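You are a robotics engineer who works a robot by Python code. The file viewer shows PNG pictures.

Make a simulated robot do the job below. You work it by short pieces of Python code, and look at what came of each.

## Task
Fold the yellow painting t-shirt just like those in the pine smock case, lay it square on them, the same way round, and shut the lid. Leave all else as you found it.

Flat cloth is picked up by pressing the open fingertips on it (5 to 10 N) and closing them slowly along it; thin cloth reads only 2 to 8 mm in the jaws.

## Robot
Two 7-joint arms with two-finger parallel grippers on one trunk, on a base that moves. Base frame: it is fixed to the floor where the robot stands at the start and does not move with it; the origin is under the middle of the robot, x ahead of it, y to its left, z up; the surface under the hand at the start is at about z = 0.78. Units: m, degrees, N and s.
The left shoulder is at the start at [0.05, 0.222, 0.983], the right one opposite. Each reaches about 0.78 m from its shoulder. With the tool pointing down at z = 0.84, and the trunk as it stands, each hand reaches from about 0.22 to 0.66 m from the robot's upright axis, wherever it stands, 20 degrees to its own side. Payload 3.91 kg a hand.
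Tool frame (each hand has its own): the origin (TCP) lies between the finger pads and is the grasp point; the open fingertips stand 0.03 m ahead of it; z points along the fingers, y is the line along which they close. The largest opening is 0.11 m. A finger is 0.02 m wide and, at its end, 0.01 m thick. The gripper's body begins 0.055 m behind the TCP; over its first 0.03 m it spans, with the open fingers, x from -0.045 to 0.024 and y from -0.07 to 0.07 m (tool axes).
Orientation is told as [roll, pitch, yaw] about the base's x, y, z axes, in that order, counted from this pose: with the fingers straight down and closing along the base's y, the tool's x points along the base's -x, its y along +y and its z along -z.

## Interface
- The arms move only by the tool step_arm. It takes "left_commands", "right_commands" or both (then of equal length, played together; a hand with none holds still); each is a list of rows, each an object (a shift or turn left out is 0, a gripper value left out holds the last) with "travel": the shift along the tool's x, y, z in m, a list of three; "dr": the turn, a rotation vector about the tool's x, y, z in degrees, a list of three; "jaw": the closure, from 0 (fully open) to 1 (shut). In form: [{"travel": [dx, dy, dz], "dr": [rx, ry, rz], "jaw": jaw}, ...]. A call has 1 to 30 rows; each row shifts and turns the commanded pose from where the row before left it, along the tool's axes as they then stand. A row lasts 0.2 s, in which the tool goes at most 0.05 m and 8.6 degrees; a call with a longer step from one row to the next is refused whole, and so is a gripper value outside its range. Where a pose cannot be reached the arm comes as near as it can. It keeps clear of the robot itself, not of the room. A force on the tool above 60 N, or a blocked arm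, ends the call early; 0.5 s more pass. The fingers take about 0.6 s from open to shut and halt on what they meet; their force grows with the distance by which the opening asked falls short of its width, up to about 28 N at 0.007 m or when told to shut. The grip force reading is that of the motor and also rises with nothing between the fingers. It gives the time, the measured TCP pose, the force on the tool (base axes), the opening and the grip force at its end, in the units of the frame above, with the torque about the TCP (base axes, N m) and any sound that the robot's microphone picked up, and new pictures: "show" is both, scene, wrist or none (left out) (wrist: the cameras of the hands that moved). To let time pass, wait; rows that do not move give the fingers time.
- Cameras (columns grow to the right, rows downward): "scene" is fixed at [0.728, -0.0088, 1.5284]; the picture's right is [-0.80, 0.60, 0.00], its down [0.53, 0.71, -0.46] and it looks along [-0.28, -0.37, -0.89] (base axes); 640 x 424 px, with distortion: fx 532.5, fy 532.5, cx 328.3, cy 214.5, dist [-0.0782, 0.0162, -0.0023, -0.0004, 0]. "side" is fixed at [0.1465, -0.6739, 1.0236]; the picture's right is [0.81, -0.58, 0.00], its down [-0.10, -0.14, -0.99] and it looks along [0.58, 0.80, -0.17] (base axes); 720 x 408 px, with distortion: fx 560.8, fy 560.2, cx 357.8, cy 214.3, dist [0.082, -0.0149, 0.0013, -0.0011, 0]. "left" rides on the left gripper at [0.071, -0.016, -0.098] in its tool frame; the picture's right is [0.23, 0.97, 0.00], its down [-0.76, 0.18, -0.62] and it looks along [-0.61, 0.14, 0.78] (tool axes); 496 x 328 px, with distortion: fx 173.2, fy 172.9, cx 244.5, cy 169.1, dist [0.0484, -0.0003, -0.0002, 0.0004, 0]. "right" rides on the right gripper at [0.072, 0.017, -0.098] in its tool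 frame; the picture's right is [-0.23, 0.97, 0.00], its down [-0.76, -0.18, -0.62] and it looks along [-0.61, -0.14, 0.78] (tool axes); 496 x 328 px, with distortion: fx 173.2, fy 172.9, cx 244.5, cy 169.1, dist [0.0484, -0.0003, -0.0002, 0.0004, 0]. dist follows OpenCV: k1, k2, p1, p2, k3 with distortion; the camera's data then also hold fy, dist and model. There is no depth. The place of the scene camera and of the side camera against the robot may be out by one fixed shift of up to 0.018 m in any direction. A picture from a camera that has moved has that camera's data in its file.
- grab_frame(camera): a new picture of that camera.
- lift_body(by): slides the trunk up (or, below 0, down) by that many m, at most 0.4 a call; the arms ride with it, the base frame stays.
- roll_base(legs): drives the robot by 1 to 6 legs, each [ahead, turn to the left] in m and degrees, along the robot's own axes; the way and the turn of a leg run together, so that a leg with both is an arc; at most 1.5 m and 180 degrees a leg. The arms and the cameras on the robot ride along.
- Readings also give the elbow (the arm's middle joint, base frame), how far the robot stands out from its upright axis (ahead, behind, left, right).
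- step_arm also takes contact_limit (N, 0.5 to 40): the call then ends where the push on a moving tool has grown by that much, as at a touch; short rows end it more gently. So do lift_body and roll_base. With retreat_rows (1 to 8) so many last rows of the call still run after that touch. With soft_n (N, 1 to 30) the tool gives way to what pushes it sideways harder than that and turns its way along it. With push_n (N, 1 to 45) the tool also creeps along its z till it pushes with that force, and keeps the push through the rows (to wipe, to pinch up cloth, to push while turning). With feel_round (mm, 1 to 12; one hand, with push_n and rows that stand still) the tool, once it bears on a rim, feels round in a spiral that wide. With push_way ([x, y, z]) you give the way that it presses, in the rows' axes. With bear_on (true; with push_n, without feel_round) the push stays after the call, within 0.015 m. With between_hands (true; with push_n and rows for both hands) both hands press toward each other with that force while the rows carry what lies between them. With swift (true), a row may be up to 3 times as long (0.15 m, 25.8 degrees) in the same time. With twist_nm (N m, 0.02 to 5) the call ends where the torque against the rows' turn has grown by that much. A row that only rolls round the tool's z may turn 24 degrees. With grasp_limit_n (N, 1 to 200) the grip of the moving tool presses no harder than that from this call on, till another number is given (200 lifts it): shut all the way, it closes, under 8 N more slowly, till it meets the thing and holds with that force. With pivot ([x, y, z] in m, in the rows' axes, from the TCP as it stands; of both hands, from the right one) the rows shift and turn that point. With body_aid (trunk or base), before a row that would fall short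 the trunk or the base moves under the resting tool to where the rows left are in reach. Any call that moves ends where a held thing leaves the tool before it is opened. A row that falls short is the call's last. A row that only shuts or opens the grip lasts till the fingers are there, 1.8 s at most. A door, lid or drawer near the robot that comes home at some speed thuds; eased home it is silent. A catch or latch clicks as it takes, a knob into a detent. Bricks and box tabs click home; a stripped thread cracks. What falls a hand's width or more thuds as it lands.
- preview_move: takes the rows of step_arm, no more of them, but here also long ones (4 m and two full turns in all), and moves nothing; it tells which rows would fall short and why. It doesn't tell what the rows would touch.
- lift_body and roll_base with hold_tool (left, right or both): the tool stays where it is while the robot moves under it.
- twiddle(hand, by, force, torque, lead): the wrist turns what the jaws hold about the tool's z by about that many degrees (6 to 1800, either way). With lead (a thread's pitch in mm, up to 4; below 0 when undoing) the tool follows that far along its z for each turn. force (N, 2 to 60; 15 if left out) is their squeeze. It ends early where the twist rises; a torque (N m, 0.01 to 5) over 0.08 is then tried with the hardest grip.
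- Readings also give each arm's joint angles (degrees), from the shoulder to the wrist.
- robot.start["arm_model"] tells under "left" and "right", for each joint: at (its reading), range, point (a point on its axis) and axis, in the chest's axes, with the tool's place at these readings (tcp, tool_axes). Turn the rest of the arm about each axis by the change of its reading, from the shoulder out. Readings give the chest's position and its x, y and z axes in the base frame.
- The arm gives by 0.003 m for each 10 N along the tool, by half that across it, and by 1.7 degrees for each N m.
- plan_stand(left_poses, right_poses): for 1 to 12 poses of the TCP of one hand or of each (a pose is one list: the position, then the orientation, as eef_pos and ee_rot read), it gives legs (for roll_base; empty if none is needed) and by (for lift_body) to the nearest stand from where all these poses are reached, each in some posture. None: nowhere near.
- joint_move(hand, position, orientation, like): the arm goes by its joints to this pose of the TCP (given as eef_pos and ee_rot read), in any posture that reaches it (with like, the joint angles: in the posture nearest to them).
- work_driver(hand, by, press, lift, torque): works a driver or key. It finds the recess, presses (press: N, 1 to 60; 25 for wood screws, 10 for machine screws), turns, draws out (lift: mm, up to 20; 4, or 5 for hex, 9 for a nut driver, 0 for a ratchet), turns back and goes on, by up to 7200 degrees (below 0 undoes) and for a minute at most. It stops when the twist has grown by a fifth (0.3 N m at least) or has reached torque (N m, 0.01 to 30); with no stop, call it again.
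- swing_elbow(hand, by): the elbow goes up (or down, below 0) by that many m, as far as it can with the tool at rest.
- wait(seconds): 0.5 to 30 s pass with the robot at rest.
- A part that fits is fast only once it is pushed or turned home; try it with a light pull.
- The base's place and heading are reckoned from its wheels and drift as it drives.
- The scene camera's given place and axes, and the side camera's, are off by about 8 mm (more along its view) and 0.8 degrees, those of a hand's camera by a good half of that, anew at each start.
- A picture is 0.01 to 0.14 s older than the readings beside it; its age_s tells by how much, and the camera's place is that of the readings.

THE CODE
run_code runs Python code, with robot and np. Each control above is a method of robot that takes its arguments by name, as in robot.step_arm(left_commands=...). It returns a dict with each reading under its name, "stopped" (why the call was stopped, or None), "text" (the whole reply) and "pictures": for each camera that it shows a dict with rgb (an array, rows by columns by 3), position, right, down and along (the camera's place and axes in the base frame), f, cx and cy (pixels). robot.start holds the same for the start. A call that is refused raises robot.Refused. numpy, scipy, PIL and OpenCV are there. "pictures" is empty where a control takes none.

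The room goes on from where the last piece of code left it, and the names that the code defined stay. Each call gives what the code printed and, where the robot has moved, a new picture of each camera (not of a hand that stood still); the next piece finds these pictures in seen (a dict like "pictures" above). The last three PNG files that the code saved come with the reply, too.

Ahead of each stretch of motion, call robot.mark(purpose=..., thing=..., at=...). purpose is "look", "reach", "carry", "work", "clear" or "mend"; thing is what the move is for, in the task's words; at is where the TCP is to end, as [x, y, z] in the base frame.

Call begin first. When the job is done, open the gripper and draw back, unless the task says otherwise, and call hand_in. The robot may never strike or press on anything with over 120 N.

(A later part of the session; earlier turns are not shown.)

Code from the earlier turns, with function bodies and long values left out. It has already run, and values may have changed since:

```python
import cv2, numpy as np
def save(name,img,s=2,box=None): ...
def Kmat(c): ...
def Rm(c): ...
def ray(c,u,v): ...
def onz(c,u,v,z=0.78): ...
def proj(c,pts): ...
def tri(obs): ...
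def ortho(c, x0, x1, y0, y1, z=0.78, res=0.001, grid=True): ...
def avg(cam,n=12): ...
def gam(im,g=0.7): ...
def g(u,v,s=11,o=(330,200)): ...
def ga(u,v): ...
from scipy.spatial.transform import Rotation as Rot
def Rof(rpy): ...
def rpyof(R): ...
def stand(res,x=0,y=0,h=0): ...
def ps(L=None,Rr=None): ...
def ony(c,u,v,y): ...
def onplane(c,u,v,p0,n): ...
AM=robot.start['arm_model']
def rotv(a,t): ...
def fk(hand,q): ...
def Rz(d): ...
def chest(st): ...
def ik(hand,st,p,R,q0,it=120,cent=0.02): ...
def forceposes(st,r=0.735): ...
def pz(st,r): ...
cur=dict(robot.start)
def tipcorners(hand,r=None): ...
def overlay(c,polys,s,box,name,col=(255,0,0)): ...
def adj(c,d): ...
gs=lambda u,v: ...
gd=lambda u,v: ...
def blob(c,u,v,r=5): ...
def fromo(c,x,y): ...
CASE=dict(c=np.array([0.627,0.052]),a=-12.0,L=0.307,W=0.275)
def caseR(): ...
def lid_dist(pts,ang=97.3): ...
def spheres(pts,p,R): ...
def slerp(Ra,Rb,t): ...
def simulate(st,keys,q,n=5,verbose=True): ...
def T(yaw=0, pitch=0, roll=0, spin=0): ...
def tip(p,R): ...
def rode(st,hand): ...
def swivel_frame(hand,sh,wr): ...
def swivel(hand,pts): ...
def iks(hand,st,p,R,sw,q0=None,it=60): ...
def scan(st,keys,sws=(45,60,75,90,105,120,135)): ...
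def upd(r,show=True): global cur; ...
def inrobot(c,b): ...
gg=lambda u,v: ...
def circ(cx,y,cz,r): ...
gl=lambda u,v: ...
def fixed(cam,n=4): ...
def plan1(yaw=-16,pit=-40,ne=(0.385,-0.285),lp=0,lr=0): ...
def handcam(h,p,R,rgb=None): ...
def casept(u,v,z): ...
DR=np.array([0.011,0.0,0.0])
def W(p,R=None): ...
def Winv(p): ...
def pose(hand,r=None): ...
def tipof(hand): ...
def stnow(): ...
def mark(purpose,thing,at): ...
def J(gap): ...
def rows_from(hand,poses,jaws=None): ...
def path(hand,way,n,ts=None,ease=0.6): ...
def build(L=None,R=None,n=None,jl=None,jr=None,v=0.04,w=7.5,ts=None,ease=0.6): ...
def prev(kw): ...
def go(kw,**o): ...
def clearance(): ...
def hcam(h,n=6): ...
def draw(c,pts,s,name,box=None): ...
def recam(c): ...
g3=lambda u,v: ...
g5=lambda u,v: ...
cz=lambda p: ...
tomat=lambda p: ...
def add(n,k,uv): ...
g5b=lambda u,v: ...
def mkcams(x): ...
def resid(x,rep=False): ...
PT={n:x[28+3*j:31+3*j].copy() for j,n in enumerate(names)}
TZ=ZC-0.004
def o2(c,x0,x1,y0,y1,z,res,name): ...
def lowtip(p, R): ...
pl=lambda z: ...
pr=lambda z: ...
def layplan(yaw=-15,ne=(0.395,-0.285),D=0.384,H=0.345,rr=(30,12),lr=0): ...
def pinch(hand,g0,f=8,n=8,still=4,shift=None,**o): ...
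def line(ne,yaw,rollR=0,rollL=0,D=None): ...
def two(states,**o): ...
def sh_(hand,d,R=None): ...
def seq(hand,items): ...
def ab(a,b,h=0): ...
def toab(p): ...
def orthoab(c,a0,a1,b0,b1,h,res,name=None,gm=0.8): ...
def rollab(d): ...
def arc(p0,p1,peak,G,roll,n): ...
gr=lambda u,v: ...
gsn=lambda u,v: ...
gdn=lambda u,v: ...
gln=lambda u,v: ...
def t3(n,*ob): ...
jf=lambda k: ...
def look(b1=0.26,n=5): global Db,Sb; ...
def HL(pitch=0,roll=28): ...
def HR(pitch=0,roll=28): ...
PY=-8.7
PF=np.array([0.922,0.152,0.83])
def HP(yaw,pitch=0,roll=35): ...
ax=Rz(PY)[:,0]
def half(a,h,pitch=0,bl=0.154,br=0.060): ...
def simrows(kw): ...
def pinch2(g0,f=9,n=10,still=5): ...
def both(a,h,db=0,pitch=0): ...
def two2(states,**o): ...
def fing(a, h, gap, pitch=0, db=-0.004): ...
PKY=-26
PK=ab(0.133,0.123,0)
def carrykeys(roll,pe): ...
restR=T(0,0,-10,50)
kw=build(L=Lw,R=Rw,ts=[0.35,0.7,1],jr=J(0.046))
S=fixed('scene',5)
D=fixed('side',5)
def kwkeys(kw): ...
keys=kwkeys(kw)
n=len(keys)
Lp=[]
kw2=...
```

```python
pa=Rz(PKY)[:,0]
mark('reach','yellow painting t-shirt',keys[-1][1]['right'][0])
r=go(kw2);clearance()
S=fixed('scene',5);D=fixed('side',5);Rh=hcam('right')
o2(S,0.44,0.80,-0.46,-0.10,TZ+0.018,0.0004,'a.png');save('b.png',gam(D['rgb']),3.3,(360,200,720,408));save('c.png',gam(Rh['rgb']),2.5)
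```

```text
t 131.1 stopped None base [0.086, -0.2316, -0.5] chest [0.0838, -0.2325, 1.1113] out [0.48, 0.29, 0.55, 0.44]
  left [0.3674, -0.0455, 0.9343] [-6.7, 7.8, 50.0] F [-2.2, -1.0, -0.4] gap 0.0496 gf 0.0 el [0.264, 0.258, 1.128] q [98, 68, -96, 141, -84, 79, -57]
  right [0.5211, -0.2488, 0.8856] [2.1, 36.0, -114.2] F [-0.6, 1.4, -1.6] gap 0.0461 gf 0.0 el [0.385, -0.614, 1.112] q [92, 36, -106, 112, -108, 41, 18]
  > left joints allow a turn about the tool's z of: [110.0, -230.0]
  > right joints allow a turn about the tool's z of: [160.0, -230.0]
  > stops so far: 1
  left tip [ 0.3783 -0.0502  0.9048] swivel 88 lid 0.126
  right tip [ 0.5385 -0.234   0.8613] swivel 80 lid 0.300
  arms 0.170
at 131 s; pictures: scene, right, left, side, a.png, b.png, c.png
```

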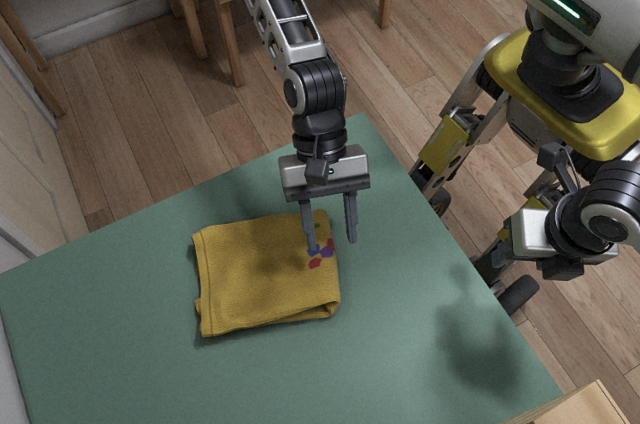

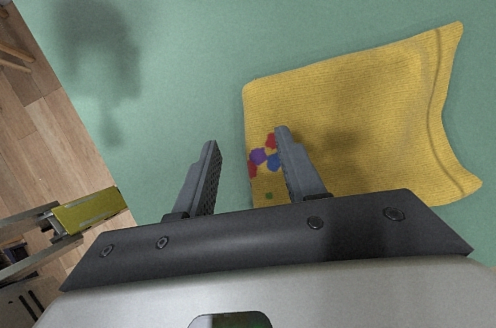

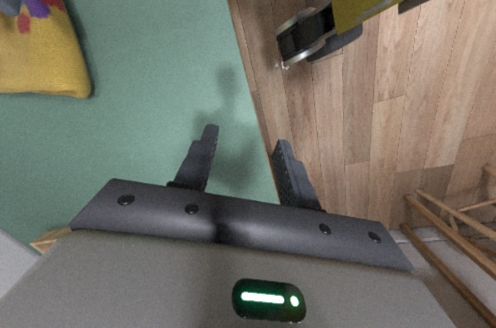

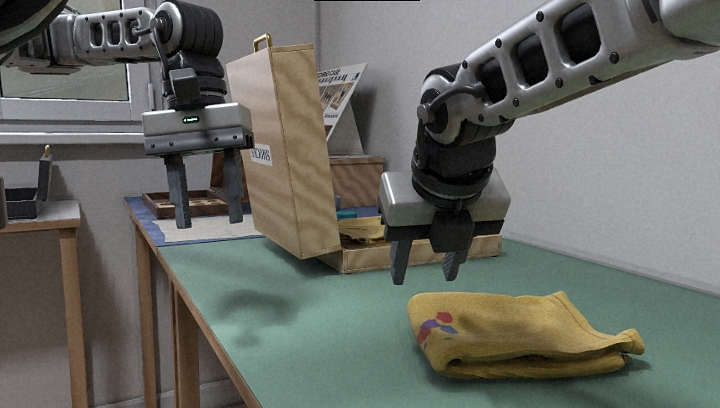

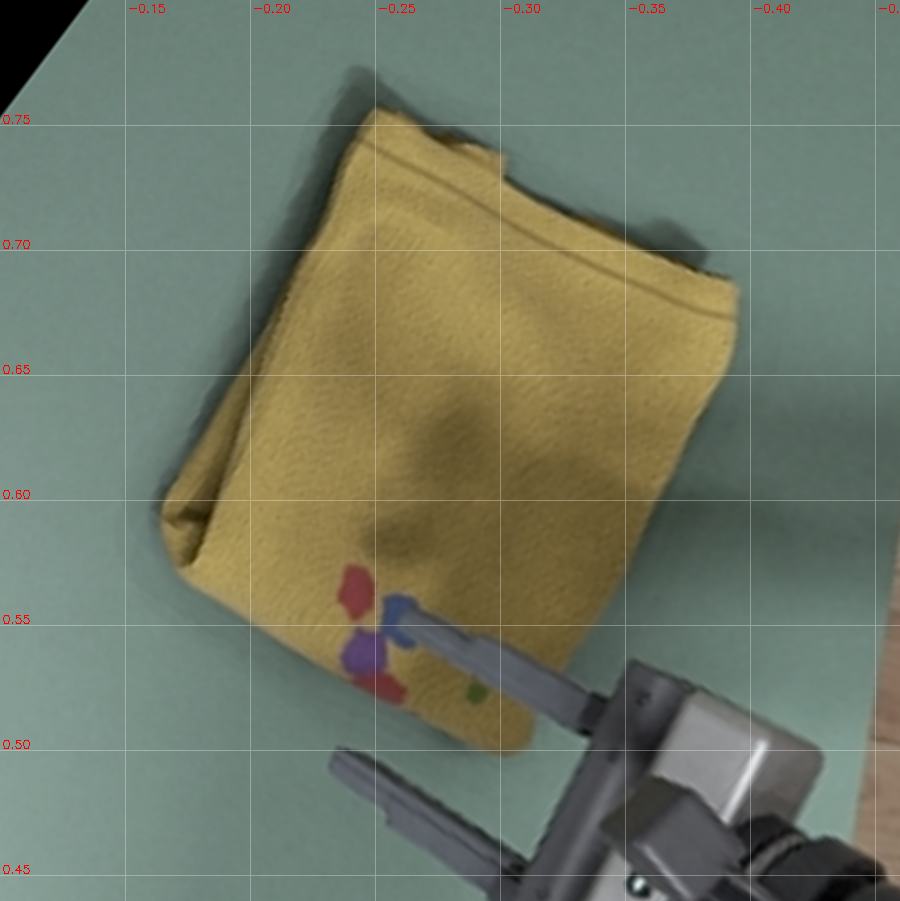

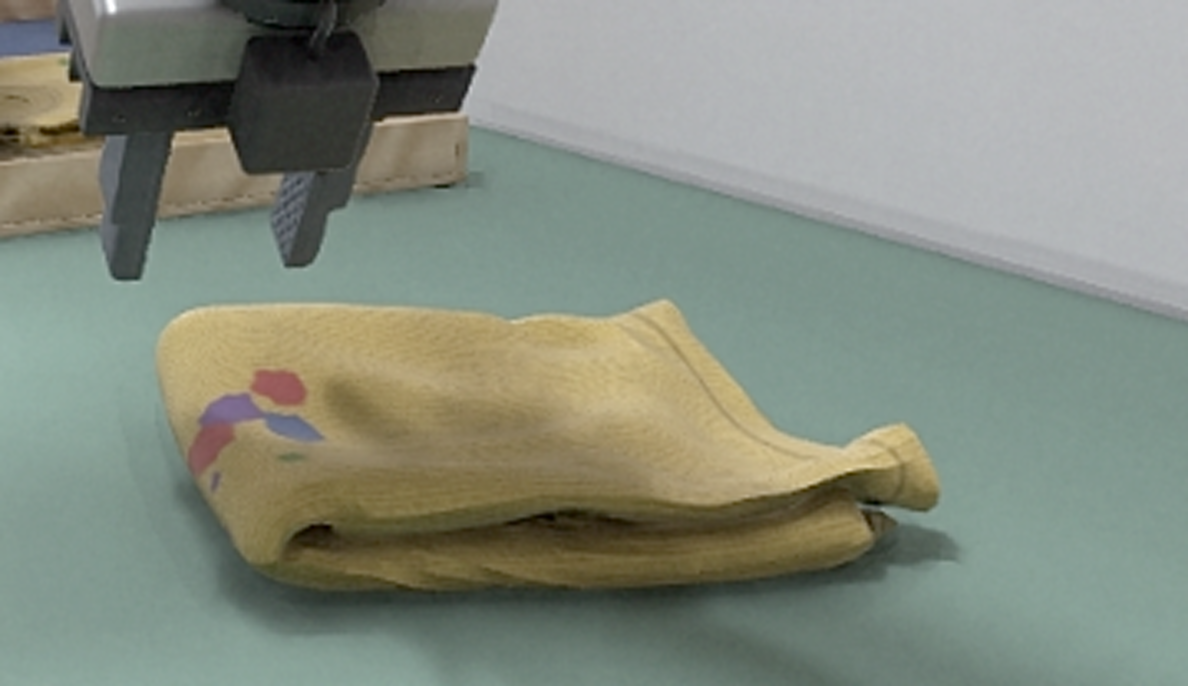

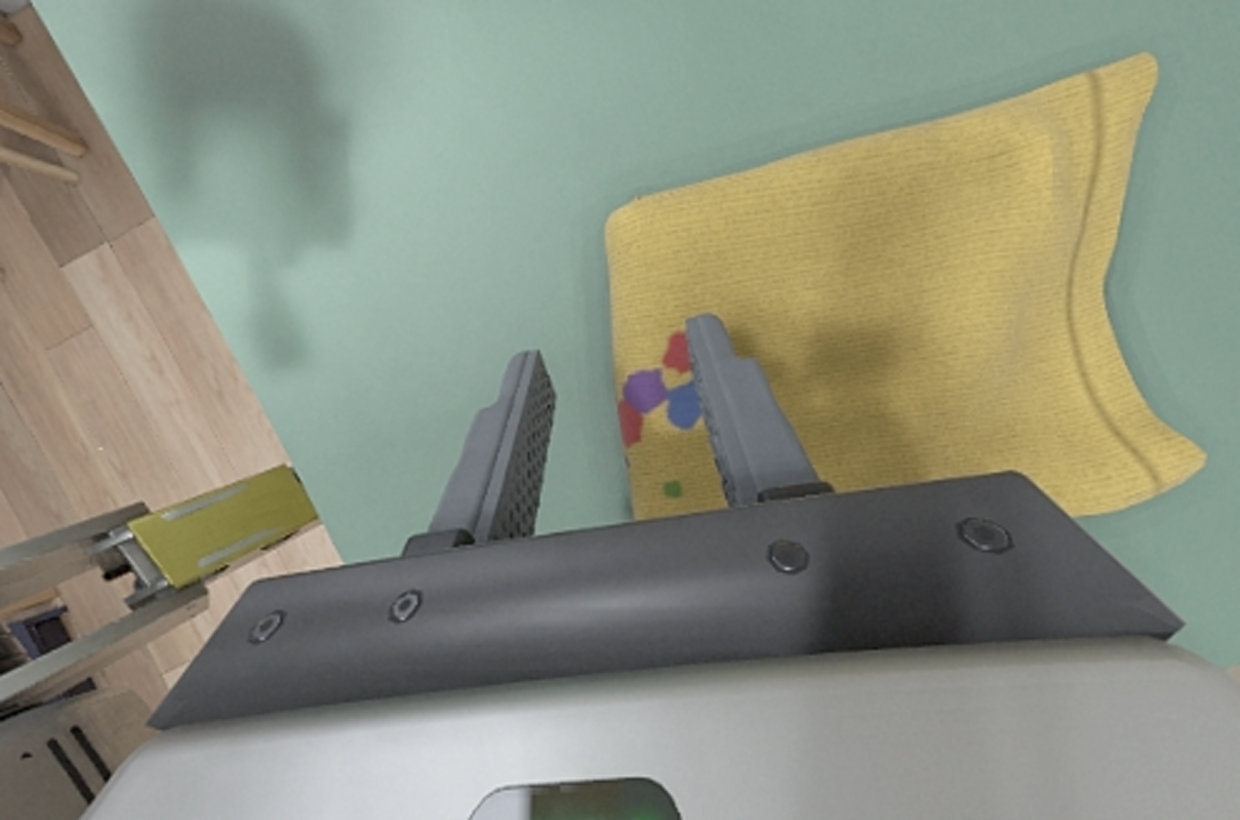

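```python
PKY=-27;pa=Rz(PKY)[:,0];pb=Rz(PKY)[:,1]
for (u,v) in ((607,230),(612,320),(620,400),(632,500)):
    for z in (TZ+0.015,):
        p=onz(Rh,(u+.5)/2.5-.5,(v+.5)/2.5-.5,z);print(p,p@pa,p@pb)
AP=0.581*pa+0.036*pb+[0,0,TZ]
print(AP)
RP=HP(PKY,-13,36)
def corners(p,R,gap):
    return np.array([[p+R@np.array([x,s*(gap/2+t),0.03]) for x,t in ((-.01,0),(.01,0),(.01,.01),(-.01,.01))] for s in (1,-1)])
def bodylow(p,R): return min((p+R@np.array([x,y,z]))[2] for x in (-0.045,0.024) for y in (-0.07,0.07) for z in (-0.055,-0.085))
G=lowtip(AP+0.0105*pa+[0,0,0.0075],RP)
c=corners(*G,0.046)
print(np.round(np.stack([(c-AP)@pa,(c-AP)@pb,c[...,2]-TZ],-1),4),bodylow(*G)-TZ)
overlay(Rh,list(c),2.5,(100,40,400,240),'a.png');overlay(S,list(c),5,(260,190,380,330),'b.png');overlay(D,list(c)+list(tipcorners('right')),4,(370,240,560,400),'c.png')
scan(stnow(),[('pick',dict(right=G))])
```

```text
[ 0.57   -0.1762  0.7955] 0.5879078081404275 0.10177854839246833
[ 0.5474 -0.2109  0.7955] 0.5835161833373812 0.060596054341364516
[ 0.528  -0.2439  0.7955] 0.5811561079231118 0.02242305149207847
[ 0.5039 -0.2865  0.7955] 0.5790696782209951 -0.02653150411854462
[ 0.534  -0.2317  0.7805]
[[[ 0.0329  0.      0.0127]
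  [ 0.0303  0.0162  0.0241]
  [ 0.04    0.0162  0.0264]
  [ 0.0427  0.      0.0149]]

 [[-0.0119  0.      0.0023]
  [-0.0146  0.0162  0.0138]
  [-0.0243  0.0162  0.0115]
  [-0.0217 -0.      0.0001]]] 0.03871217879729394
pick    | R   5/28  17/28  24/28  26/28  25/28  22/28  17/28 d0.367
at 131 s; pictures: a.png, b.png, c.png
```

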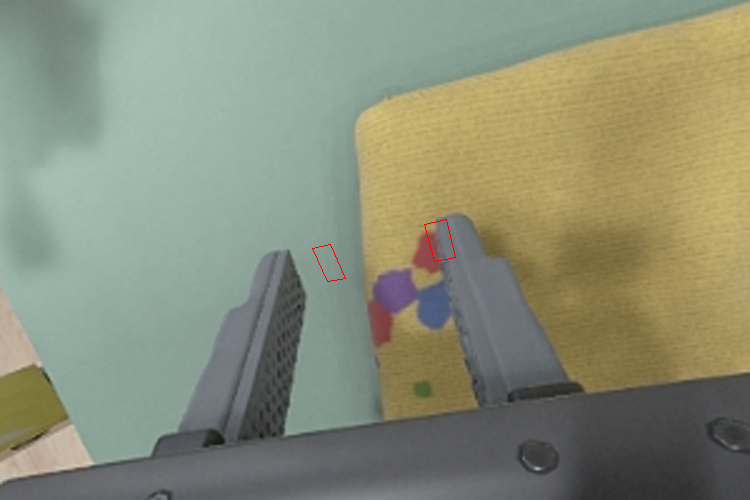

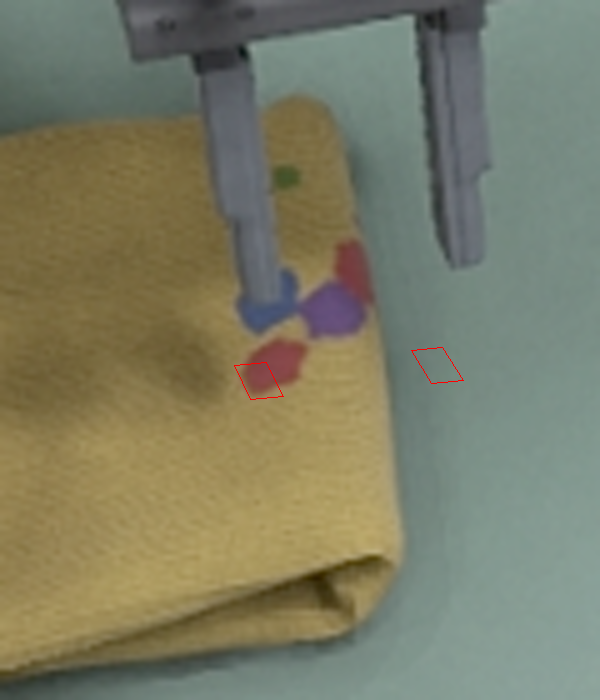

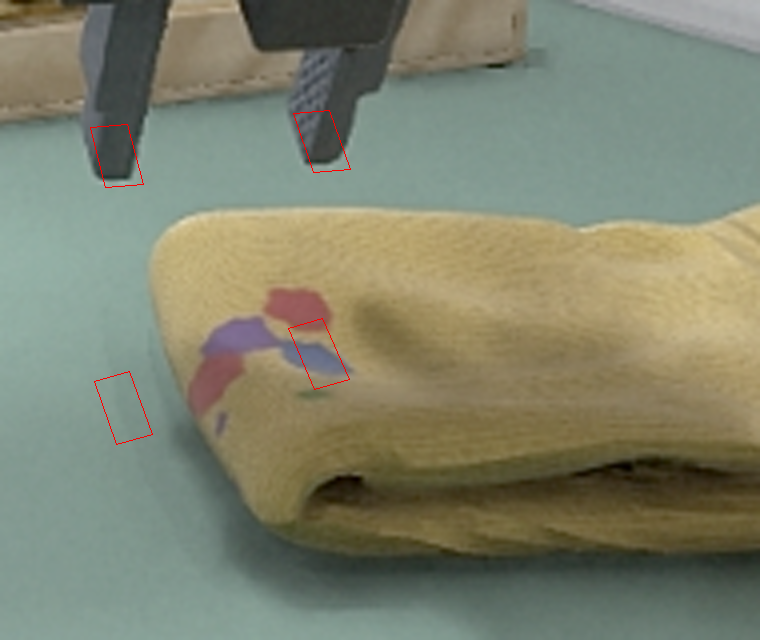

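```python
mark('reach','yellow painting t-shirt',G[0])
kw=build(R=[(G[0]+[0,0,0.028],RP),(G[0]+[0,0,0.003],RP)],jr=J(0.046),n=6,ts=[0.55,1.0])
simrows(kw)
r=go(kw)
r=pinch('right',0.046,f=9,n=9,still=3)
S=fixed('scene',5);D=fixed('side',5);Rh=hcam('right')
o2(S,0.44,0.80,-0.46,-0.10,TZ+0.018,0.0005,'a.png');save('b.png',gam(D['rgb']),3.3,(360,200,720,408));save('c.png',gam(Rh['rgb']),2.5)
```

```text
sim {'lid': [0.126, 0.126, 0.126], 'arms': [0.164, 0.149, 0.153]} mar 2.568893461045036 err 1.260485603982701e-07
t 132.5 stopped None base [0.086, -0.2315, -0.5] chest [0.0836, -0.2323, 1.1113] out [0.48, 0.29, 0.55, 0.42]
  left [0.3674, -0.0455, 0.9342] [-6.6, 7.8, 50.1] F [-2.1, -1.1, -1.2] gap 0.0496 gf 0.0 el [0.264, 0.258, 1.128] q [98, 68, -96, 141, -84, 79, -57]
  right [0.5237, -0.2409, 0.8206] [16.1, 34.9, -107.0] F [0.1, 1.6, -1.1] gap 0.0461 gf 0.1 el [0.393, -0.593, 1.068] q [82, 31, -109, 111, -138, 44, 34]
  > right joints allow a turn about the tool's z of: [210.0, -260.0]
  > stops so far: 1
t 141.4 stopped None base [0.086, -0.2315, -0.5] chest [0.083, -0.2323, 1.1113] out [0.47, 0.29, 0.55, 0.42]
  left [0.3666, -0.0455, 0.9345] [-6.6, 7.8, 50.1] F [-2.7, -0.3, -0.6] gap 0.0496 gf 0.1 el [0.264, 0.258, 1.128] q [98, 68, -96, 141, -84, 79, -57]
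  right [0.5254, -0.2407, 0.8132] [16.7, 35.7, -106.9] F [0.2, 0.1, 9.0] gap 0.007 gf 9.9 el [0.392, -0.593, 1.059] q [80, 31, -108, 110, -140, 44, 34]
  > right joints allow a turn about the tool's z of: [210.0, -260.0]
  > stops so far: 1
tip [ 0.5478 -0.228   0.7899]
at 141 s; pictures: scene, right, side, a.png, b.png, c.png
```

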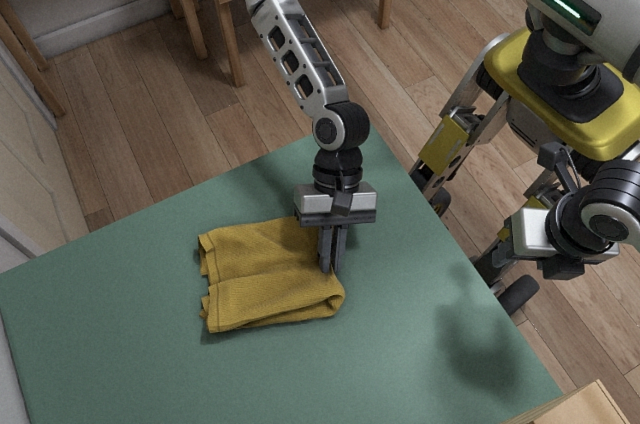

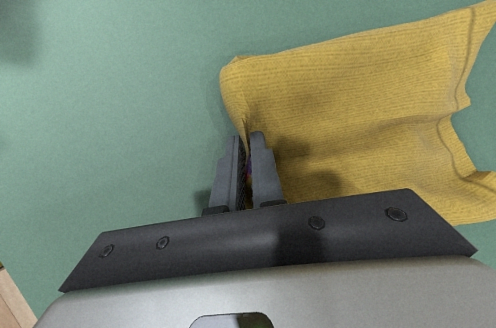

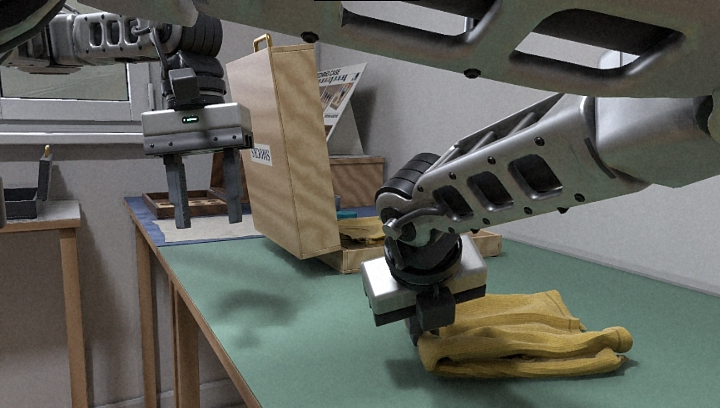

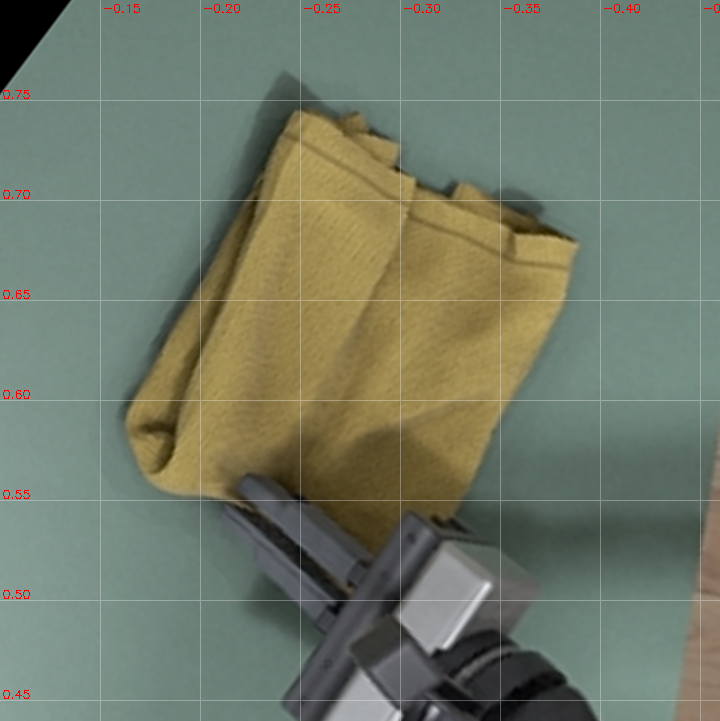

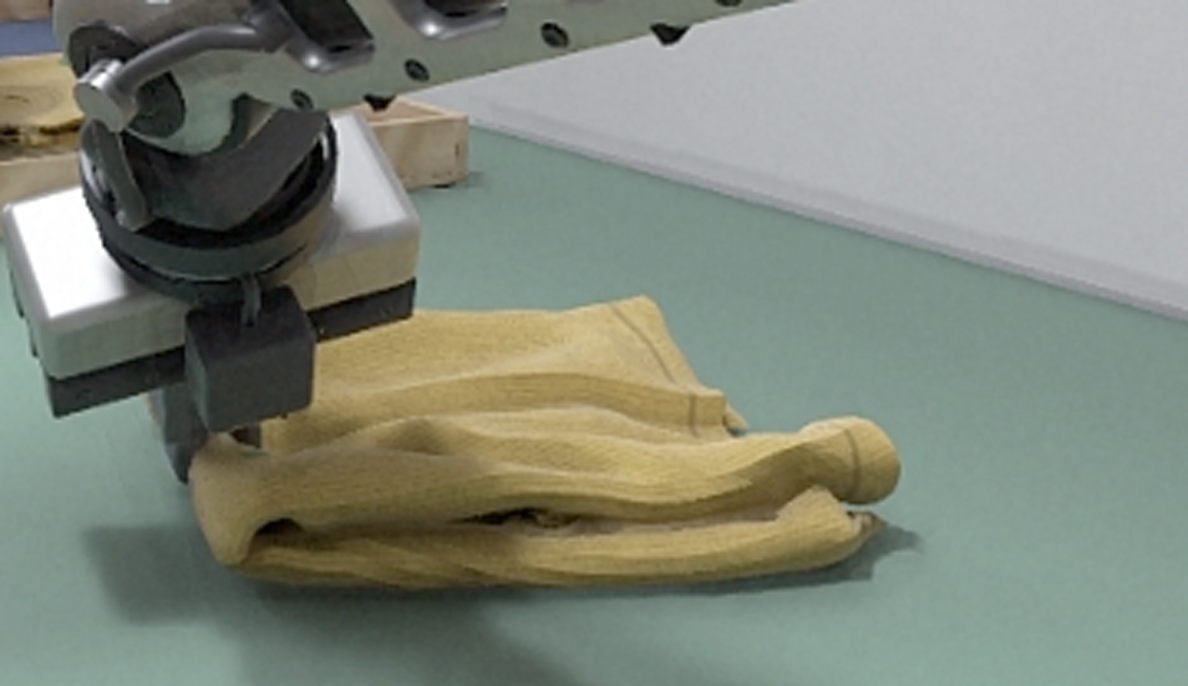

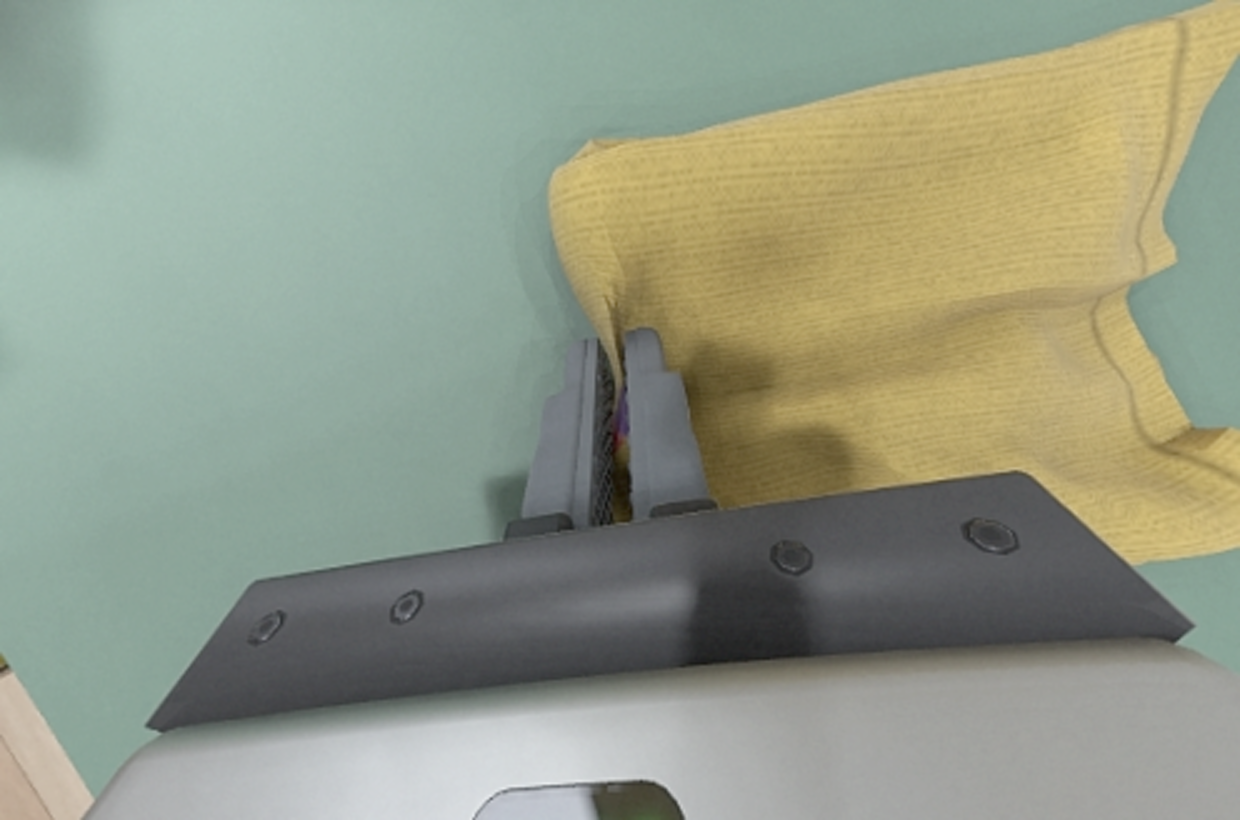

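```python
p0,R0_=pose('right');RH=HP(PKY,-4,36)
way=[(p0+0.004*pa+[0,0,0.04],R0_),(p0+0.025*pa+[0,0,0.10],slerp(R0_,RH,.4)),(p0+0.06*pa+[0,0,0.15],RH)]
kw=build(R=way,n=10);simrows(kw)
mark('carry','yellow painting t-shirt',way[-1][0])
r=go(kw)
S=fixed('scene',5);D=fixed('side',5);Rh=hcam('right');Lh=hcam('left')
save('a.png',gam(S['rgb']),4,(150,130,420,370));save('b.png',gam(D['rgb']),3.3,(360,130,720,408));save('c.png',gam(Lh['rgb']),2.5)
```

```text
sim {'lid': [0.127, 0.127, 0.127, 0.127, 0.127], 'arms': [0.155, 0.151, 0.162, 0.187, 0.201]} mar 2.613321601764767 err 1.516477627375928e-07
t 143.8 stopped None base [0.086, -0.2315, -0.5] chest [0.0837, -0.2323, 1.1108] out [0.54, 0.29, 0.55, 0.44]
  left [0.3672, -0.0455, 0.9344] [-6.6, 7.8, 50.1] F [-2.8, 0.2, -0.3] gap 0.0496 gf 0.0 el [0.264, 0.258, 1.127] q [98, 68, -96, 141, -84, 79, -57]
  right [0.5794, -0.2664, 0.9572] [4.5, 35.3, -113.7] F [-1.0, 0.8, -3.3] gap 0.0063 gf 7.6 el [0.384, -0.612, 1.143] q [98, 35, -100, 102, -90, 48, 2]
  > right joints allow a turn about the tool's z of: [170.0, -170.0]
  > stops so far: 1
at 144 s; pictures: scene, right, side, a.png, b.png, c.png
```

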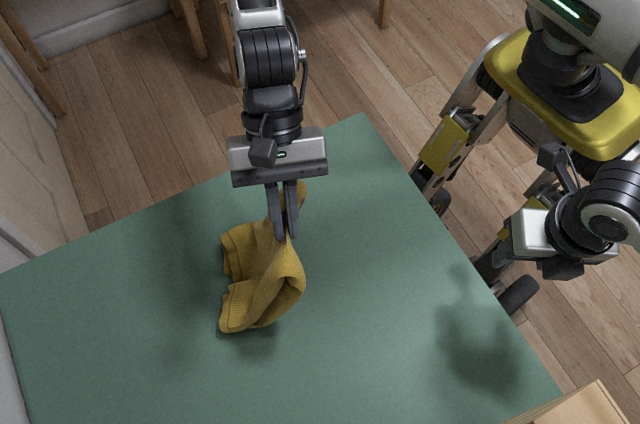

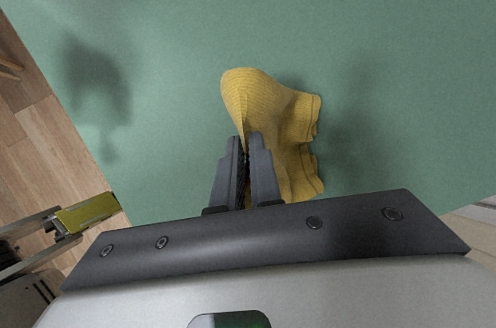

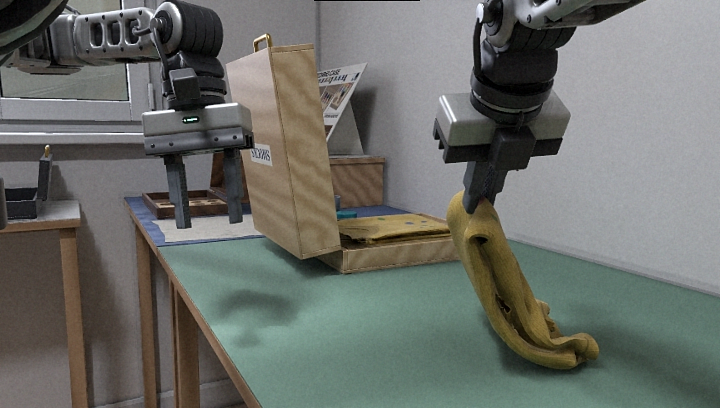

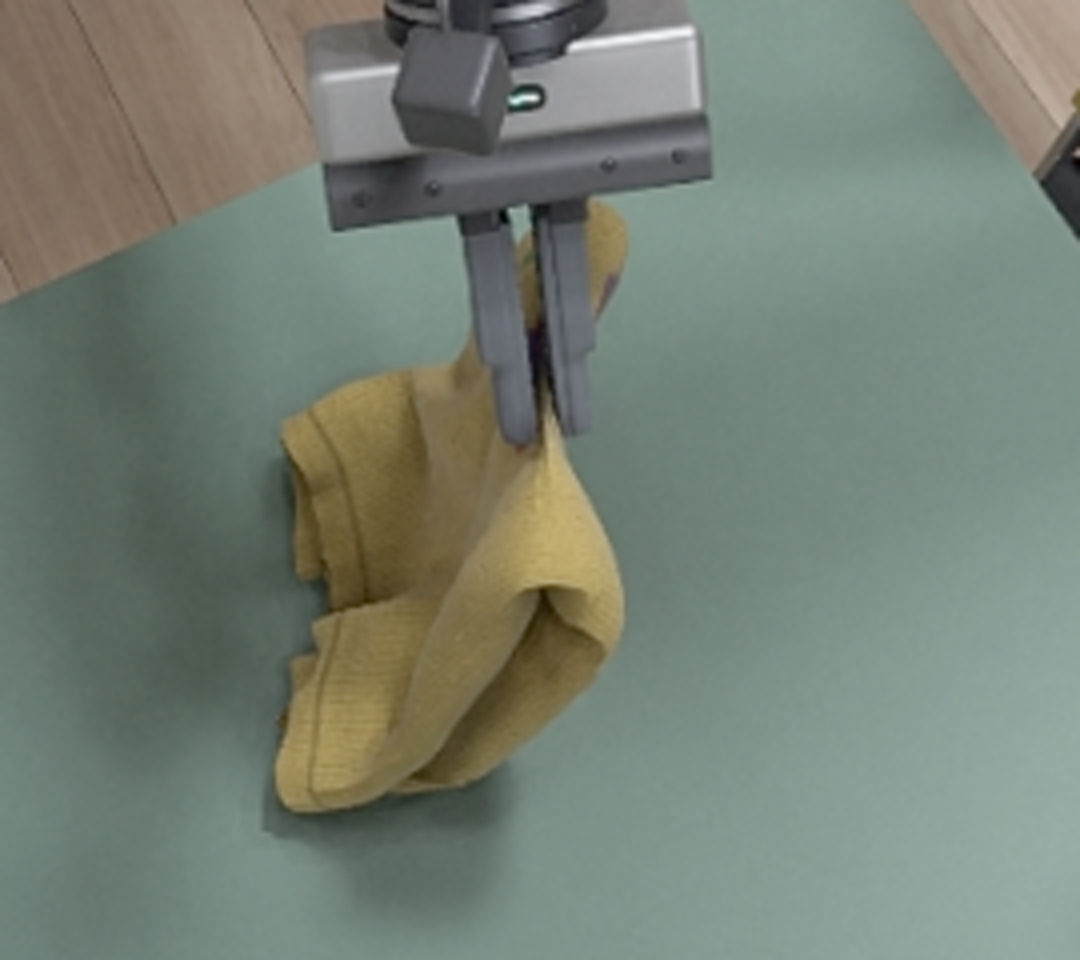

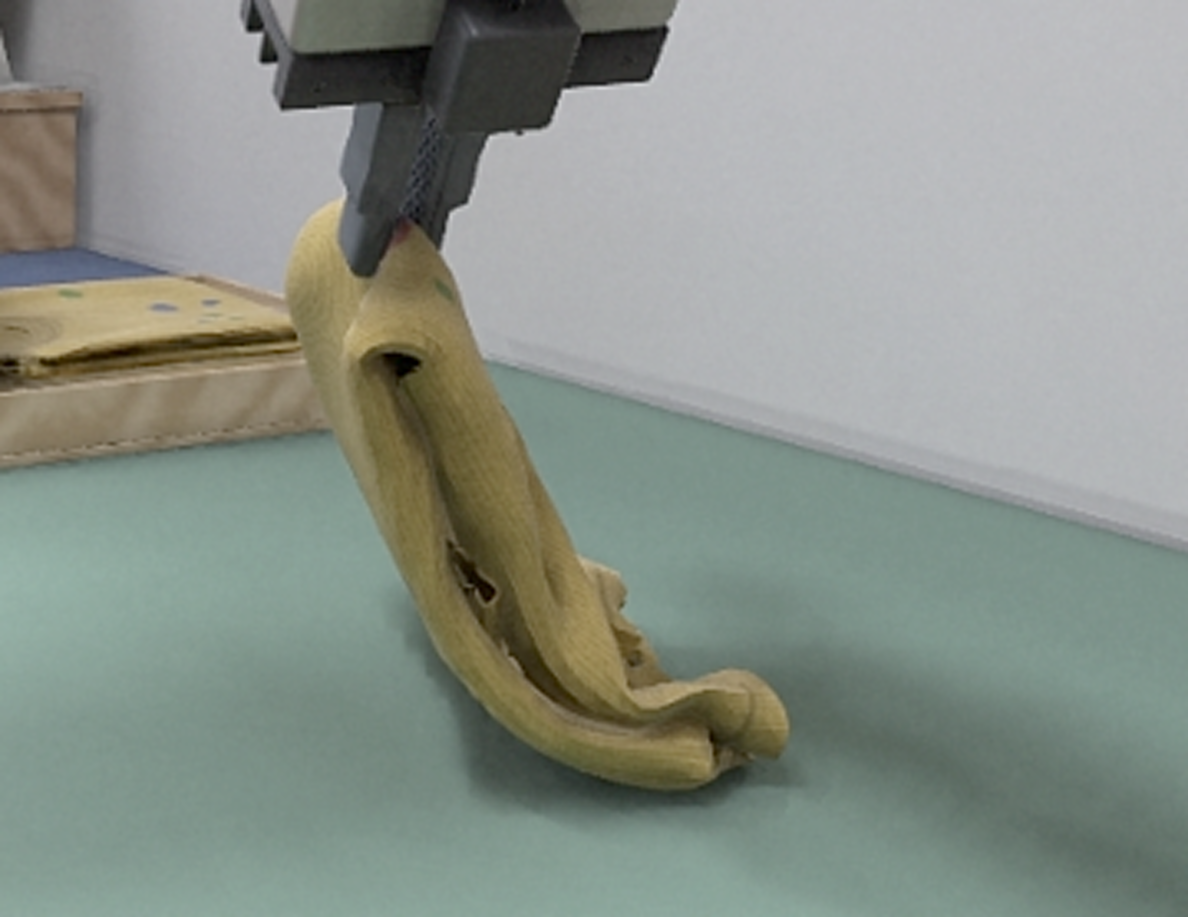

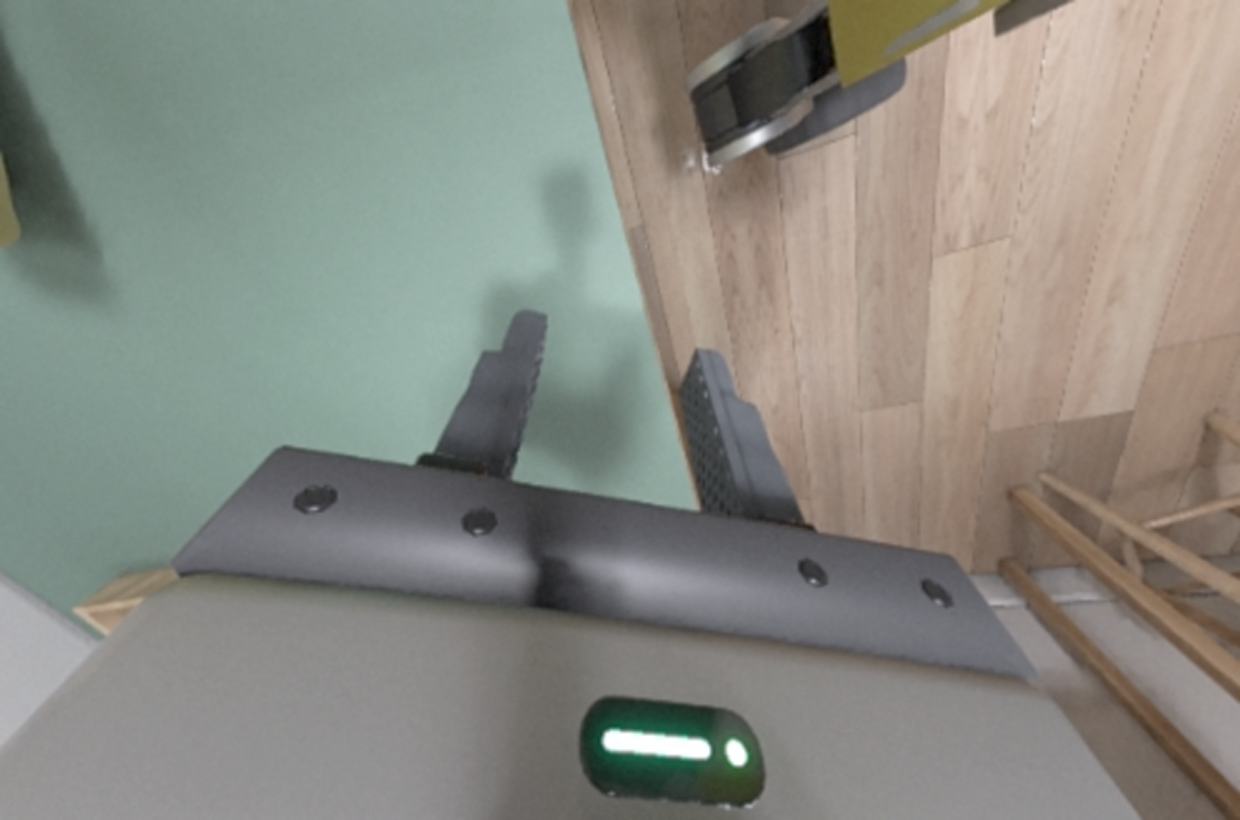

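```python
def ck(roll,pe): 
    return [('above',dict(right=lowtip(PF-0.21*ax+[0,0,0.21],HP(PY,0,roll)))),('mid',dict(right=lowtip(PF-0.09*ax+[0,0,0.14],HP(PY,pe/2,roll)))),('rel',dict(right=lowtip(PF-0.012*ax+[0,0,0.02],HP(PY,pe,roll))))]
for st in [(0.22,0.06,22,0.128),(0.225,0.07,25,0.10),(0.22,0.09,30,0.10),(0.23,0.11,22,0.10),(0.21,0.06,35,0.10)]:
    e=(0.3175+(st[1]+0.4255)*0.162-st[0])*0.987
    print(st,'edge %.3f'%e,'legs %.3f %.3f'%(np.hypot(st[0]-.341,st[1]+.391),np.hypot(st[0]-.472,st[1]-.39)))
    scan(st,ck(36,0))
print(robot.start['arm_model']['right'].keys())
print(cur['stands out'])
G1=ck(36,0)
ps=[list(np.round(Winv(K['right'][0]),3))+list(np.round(rpyof(Rz(-DR[2])@K['right'][1]),1)) for n_,K in G1]
ps=[[float(a) for a in p] for p in ps]
print(robot.plan_stand(right_poses=ps)['text'])
```

```text
(0.22, 0.06, 22, 0.128) edge 0.174 legs 0.467 0.415
above   | R   6/ 2  21/ 2  39/ 2  45/ 2  39/ 2  27/ 2  16/ 2 d0.412
mid     | R   5/13  20/13  38/13  53/13  44/13  35/12  27/11 d0.498
rel     | R  10/10  26/11  32/12  32/12  32/12  32/11  32/10 d0.571
(0.225, 0.07, 25, 0.1) edge 0.171 legs 0.475 0.404
above   | R   2/ 2  17/ 2  36/ 2  42/ 2  36/ 2  25/ 2  13/ 2 d0.400
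mid     | R   1/13  17/13  35/13  51/13  42/13  32/13  23/12 d0.482
rel     | R   7/12  23/13  40/14  47/14  47/14  43/13  36/11 d0.549
(0.22, 0.09, 30, 0.1) edge 0.179 legs 0.496 0.392
above   | R  -8/ 2   5/ 2  25/ 2  36/ 2  36/ 2  24/ 2  12/ 2 d0.379
mid     | R  -7/13   8/13  28/13  51/13  41/13  31/13  21/12 d0.463
rel     | R   2/11  19/12  38/13  56/13  49/13  41/12  34/11 d0.532
(0.23, 0.11, 22, 0.1) edge 0.172 legs 0.513 0.370
above   | R   0/ 2  15/ 2  34/ 2  39/ 2  36/ 2  24/ 2  12/ 2 d0.391
mid     | R   0/12  15/13  34/13  50/13  41/13  31/12  22/11 d0.477
rel     | R   6/10  22/11  40/12  49/12  48/12  41/11  35/10 d0.546
(0.21, 0.06, 35, 0.1) edge 0.184 legs 0.470 0.421
above   | R -11/ 2   3/ 2  23/ 2  37/ 2  36/ 2  24/ 2  12/ 2 d0.381
mid     | R -10/13   5/13  26/13  52/13  42/13  32/13  22/12 d0.463
rel     | R   0/12  18/13  38/14  56/14  49/14  42/13  35/12 d0.531
dict_keys(['at', 'range', 'point', 'axis', 'slides', 'tcp', 'tool_axes'])
[0.54, 0.29, 0.55, 0.44]
legs: [[0.0, 71.6], [0.2372, 0.0], [0.0, -11.6]]
by: 0.0
at 144 s; pictures: scene, side
```

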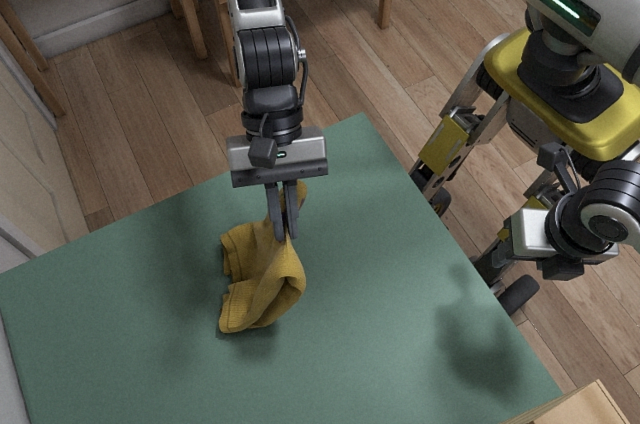

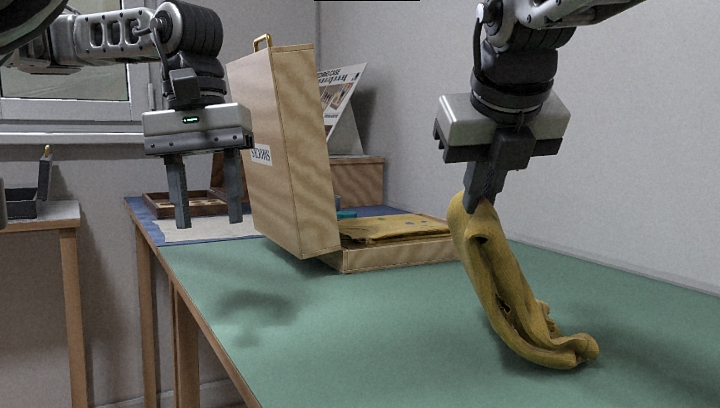

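```python
from scipy.optimize import fsolve
def arc(s,d,t,n=12):
    out=[];x,y,h=s[:3]
    for i in range(1,n+1):
        f=i/n;tt=np.radians(t*f);dd=d*f
        c=dd*(np.sinc(tt/2/np.pi));a=np.radians(h)+tt/2
        out.append((x+c*np.cos(a),y+c*np.sin(a),h+t*f))
    return out
s0=stnow();TG=(0.222,0.08,28)
for d1 in (0,-0.1,-0.15,-0.2,-0.25,-0.3,-0.4,-0.5):
    def F(v):
        e=arc(arc(s0,d1,v[0])[-1],v[1],v[2])[-1];return [e[0]-TG[0],e[1]-TG[1],(e[2]-TG[2])/100]
    v=fsolve(F,[60,0.4,-30]);P1=arc(s0,d1,v[0]);P2=arc(P1[-1],v[1],v[2]);A=np.array(P1+P2)
    print(d1,np.round(v,3),'mid',np.round(P1[-1],2),'legR %.3f legL %.3f'%(np.hypot(A[:,0]-.341,A[:,1]+.391).min(),np.hypot(A[:,0]-.472,A[:,1]-.39).min()))
# three legs: reverse arc, straight, arc
for d1,t1 in ((-0.12,58),(-0.15,55),(-0.2,50),(-0.25,50)):
    def F(v):
        e=arc(arc(arc(s0,d1,t1)[-1],v[0],0)[-1],v[1],v[2])[-1];return [e[0]-TG[0],e[1]-TG[1],(e[2]-TG[2])/100]
    v=fsolve(F,[0.3,0.1,-30]);print(d1,t1,np.round(v,3))
S=fixed('scene',5);save('a.png',gam(S['rgb']),2)
```

```text
0 [107.687   0.363 -78.681] mid [  0.09  -0.23 106.68] legR 0.296 legL 0.398
-0.1 [100.165   0.447 -71.159] mid [ 0.04 -0.3  99.16] legR 0.303 legL 0.398
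-0.15 [ 96.278   0.49  -67.272] mid [ 0.   -0.33 95.27] legR 0.306 legL 0.398
-0.2 [ 92.302   0.532 -63.296] mid [-0.03 -0.36 91.3 ] legR 0.310 legL 0.398
-0.25 [ 88.232   0.574 -59.227] mid [-0.07 -0.38 87.23] legR 0.313 legL 0.398
-0.3 [ 84.065   0.616 -55.059] mid [-0.11 -0.41 83.06] legR 0.317 legL 0.398
-0.4 [ 461.108    2.619 -432.102] mid [  0.04  -0.29 460.1 ] legR 0.180 legL 0.275
-0.5 [ 66.314   0.785 -37.308] mid [-0.31 -0.48 65.31] legR 0.331 legL 0.398
-0.12 58 [  0.447  -0.018 -28.994]
-0.15 55 [  0.5    -0.048 -25.994]
-0.2 50 [  0.621  -0.13  -20.994]
-0.25 50 [  0.554  -0.017 -20.994]
at 144 s; pictures: a.png
```

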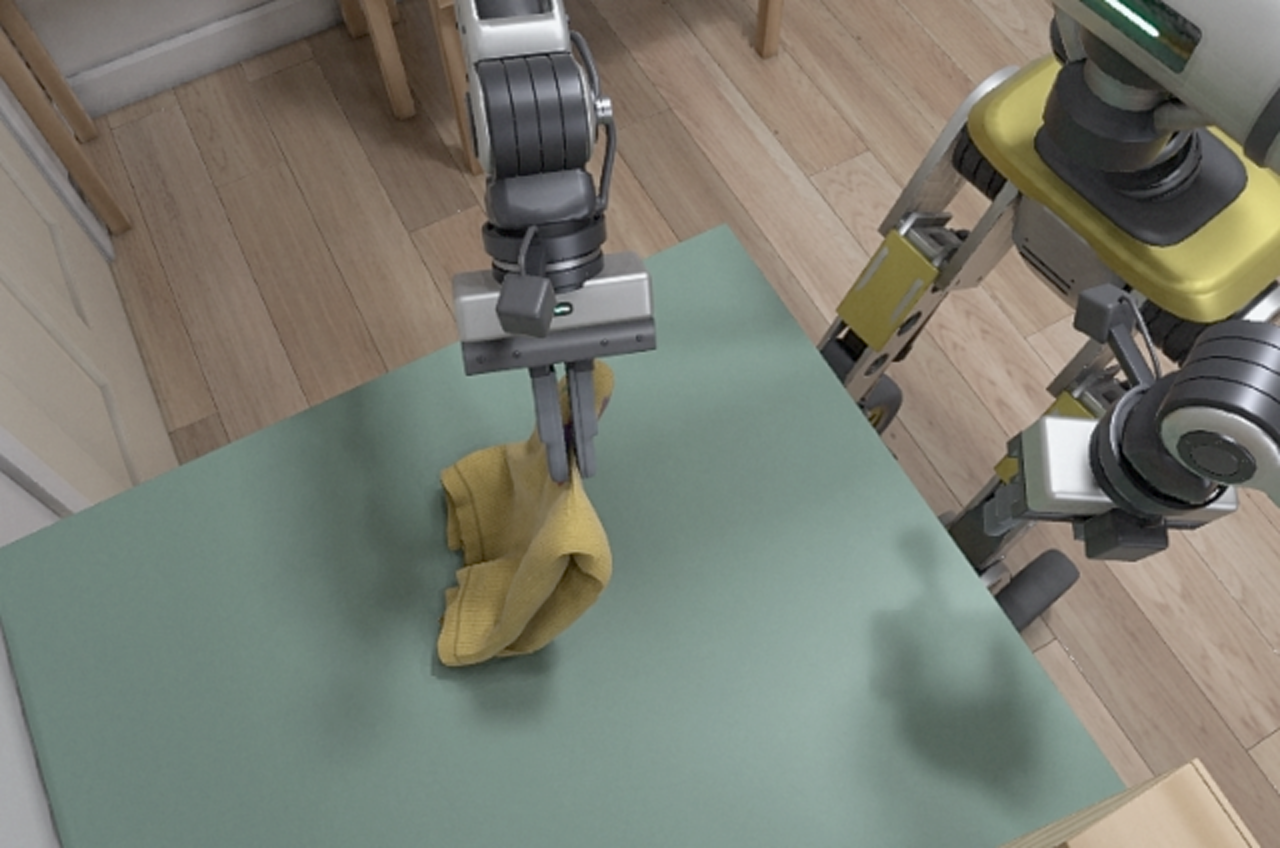

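```python
def sym(a,b):
    best=None
    for z in np.arange(0.1,1.1,0.005):
        p=onz(S,a[0]/2,a[1]/2,z);q=onz(S,b[0]/2,b[1]/2,z)
        e=abs((p[1]+q[1])/2-s0[1])
        if best is None or e<best[0]: best=(e,z,p-[s0[0],s0[1],0],q-[s0[0],s0[1],0])
    return best
print('pelvis corners',sym((972,128),(1200,318)))
print('hip motors',sym((975,165),(1185,345)))
print('yellow plate top',sym((918,248),(1088,420)))
print('yellow plate bottom',sym((862,332),(1022,500)))
for z in (0.66,0.70,0.74,0.78):
    print(z,'thigh outer',[np.round(onz(S,u/2,v/2,z)-[s0[0],s0[1],0],3) for u,v in ((1010,68),(970,92),(935,140),(882,222))],'belly',np.round(onz(S,1040/2,290/2,z)-[s0[0],s0[1],0],3))
save('a.png',gam(S['rgb']),5,(400,0,640,230))
```

```text
pelvis corners (np.float64(0.0006312537362175852), np.float64(0.8050000000000006), array([-0.0114, -0.1314,  0.805 ]), array([-0.0157,  0.1327,  0.805 ]))
hip motors (np.float64(0.0005415596640182263), np.float64(0.7300000000000005), array([-0.0446, -0.1331,  0.73  ]), array([-0.0475,  0.1321,  0.73  ]))
yellow plate top (np.float64(0.0005805436598375902), np.float64(0.6650000000000005), array([ 0.027 , -0.1212,  0.665 ]), array([0.0376, 0.1201, 0.665 ]))
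yellow plate bottom (np.float64(0.0005622596096357957), np.float64(0.5500000000000004), array([ 0.0762, -0.1239,  0.55  ]), array([0.0828, 0.125 , 0.55  ]))
0.66 thigh outer [array([-0.24 , -0.242,  0.66 ]), array([-0.176, -0.244,  0.66 ]), array([-0.094, -0.217,  0.66 ]), array([ 0.03, -0.17,  0.66])] belly [-0.039 -0.011  0.66 ]
0.7 thigh outer [array([-0.201, -0.22 ,  0.7  ]), array([-0.139, -0.222,  0.7  ]), array([-0.061, -0.196,  0.7  ]), array([ 0.058, -0.152,  0.7  ])] belly [-0.008  0.001  0.7  ]
0.74 thigh outer [array([-0.161, -0.199,  0.74 ]), array([-0.102, -0.2  ,  0.74 ]), array([-0.027, -0.175,  0.74 ]), array([ 0.085, -0.133,  0.74 ])] belly [0.023 0.012 0.74 ]
0.78 thigh outer [array([-0.121, -0.177,  0.78 ]), array([-0.065, -0.178,  0.78 ]), array([ 0.006, -0.155,  0.78 ]), array([ 0.112, -0.114,  0.78 ])] belly [0.053 0.023 0.78 ]
at 144 s; pictures: a.png
```

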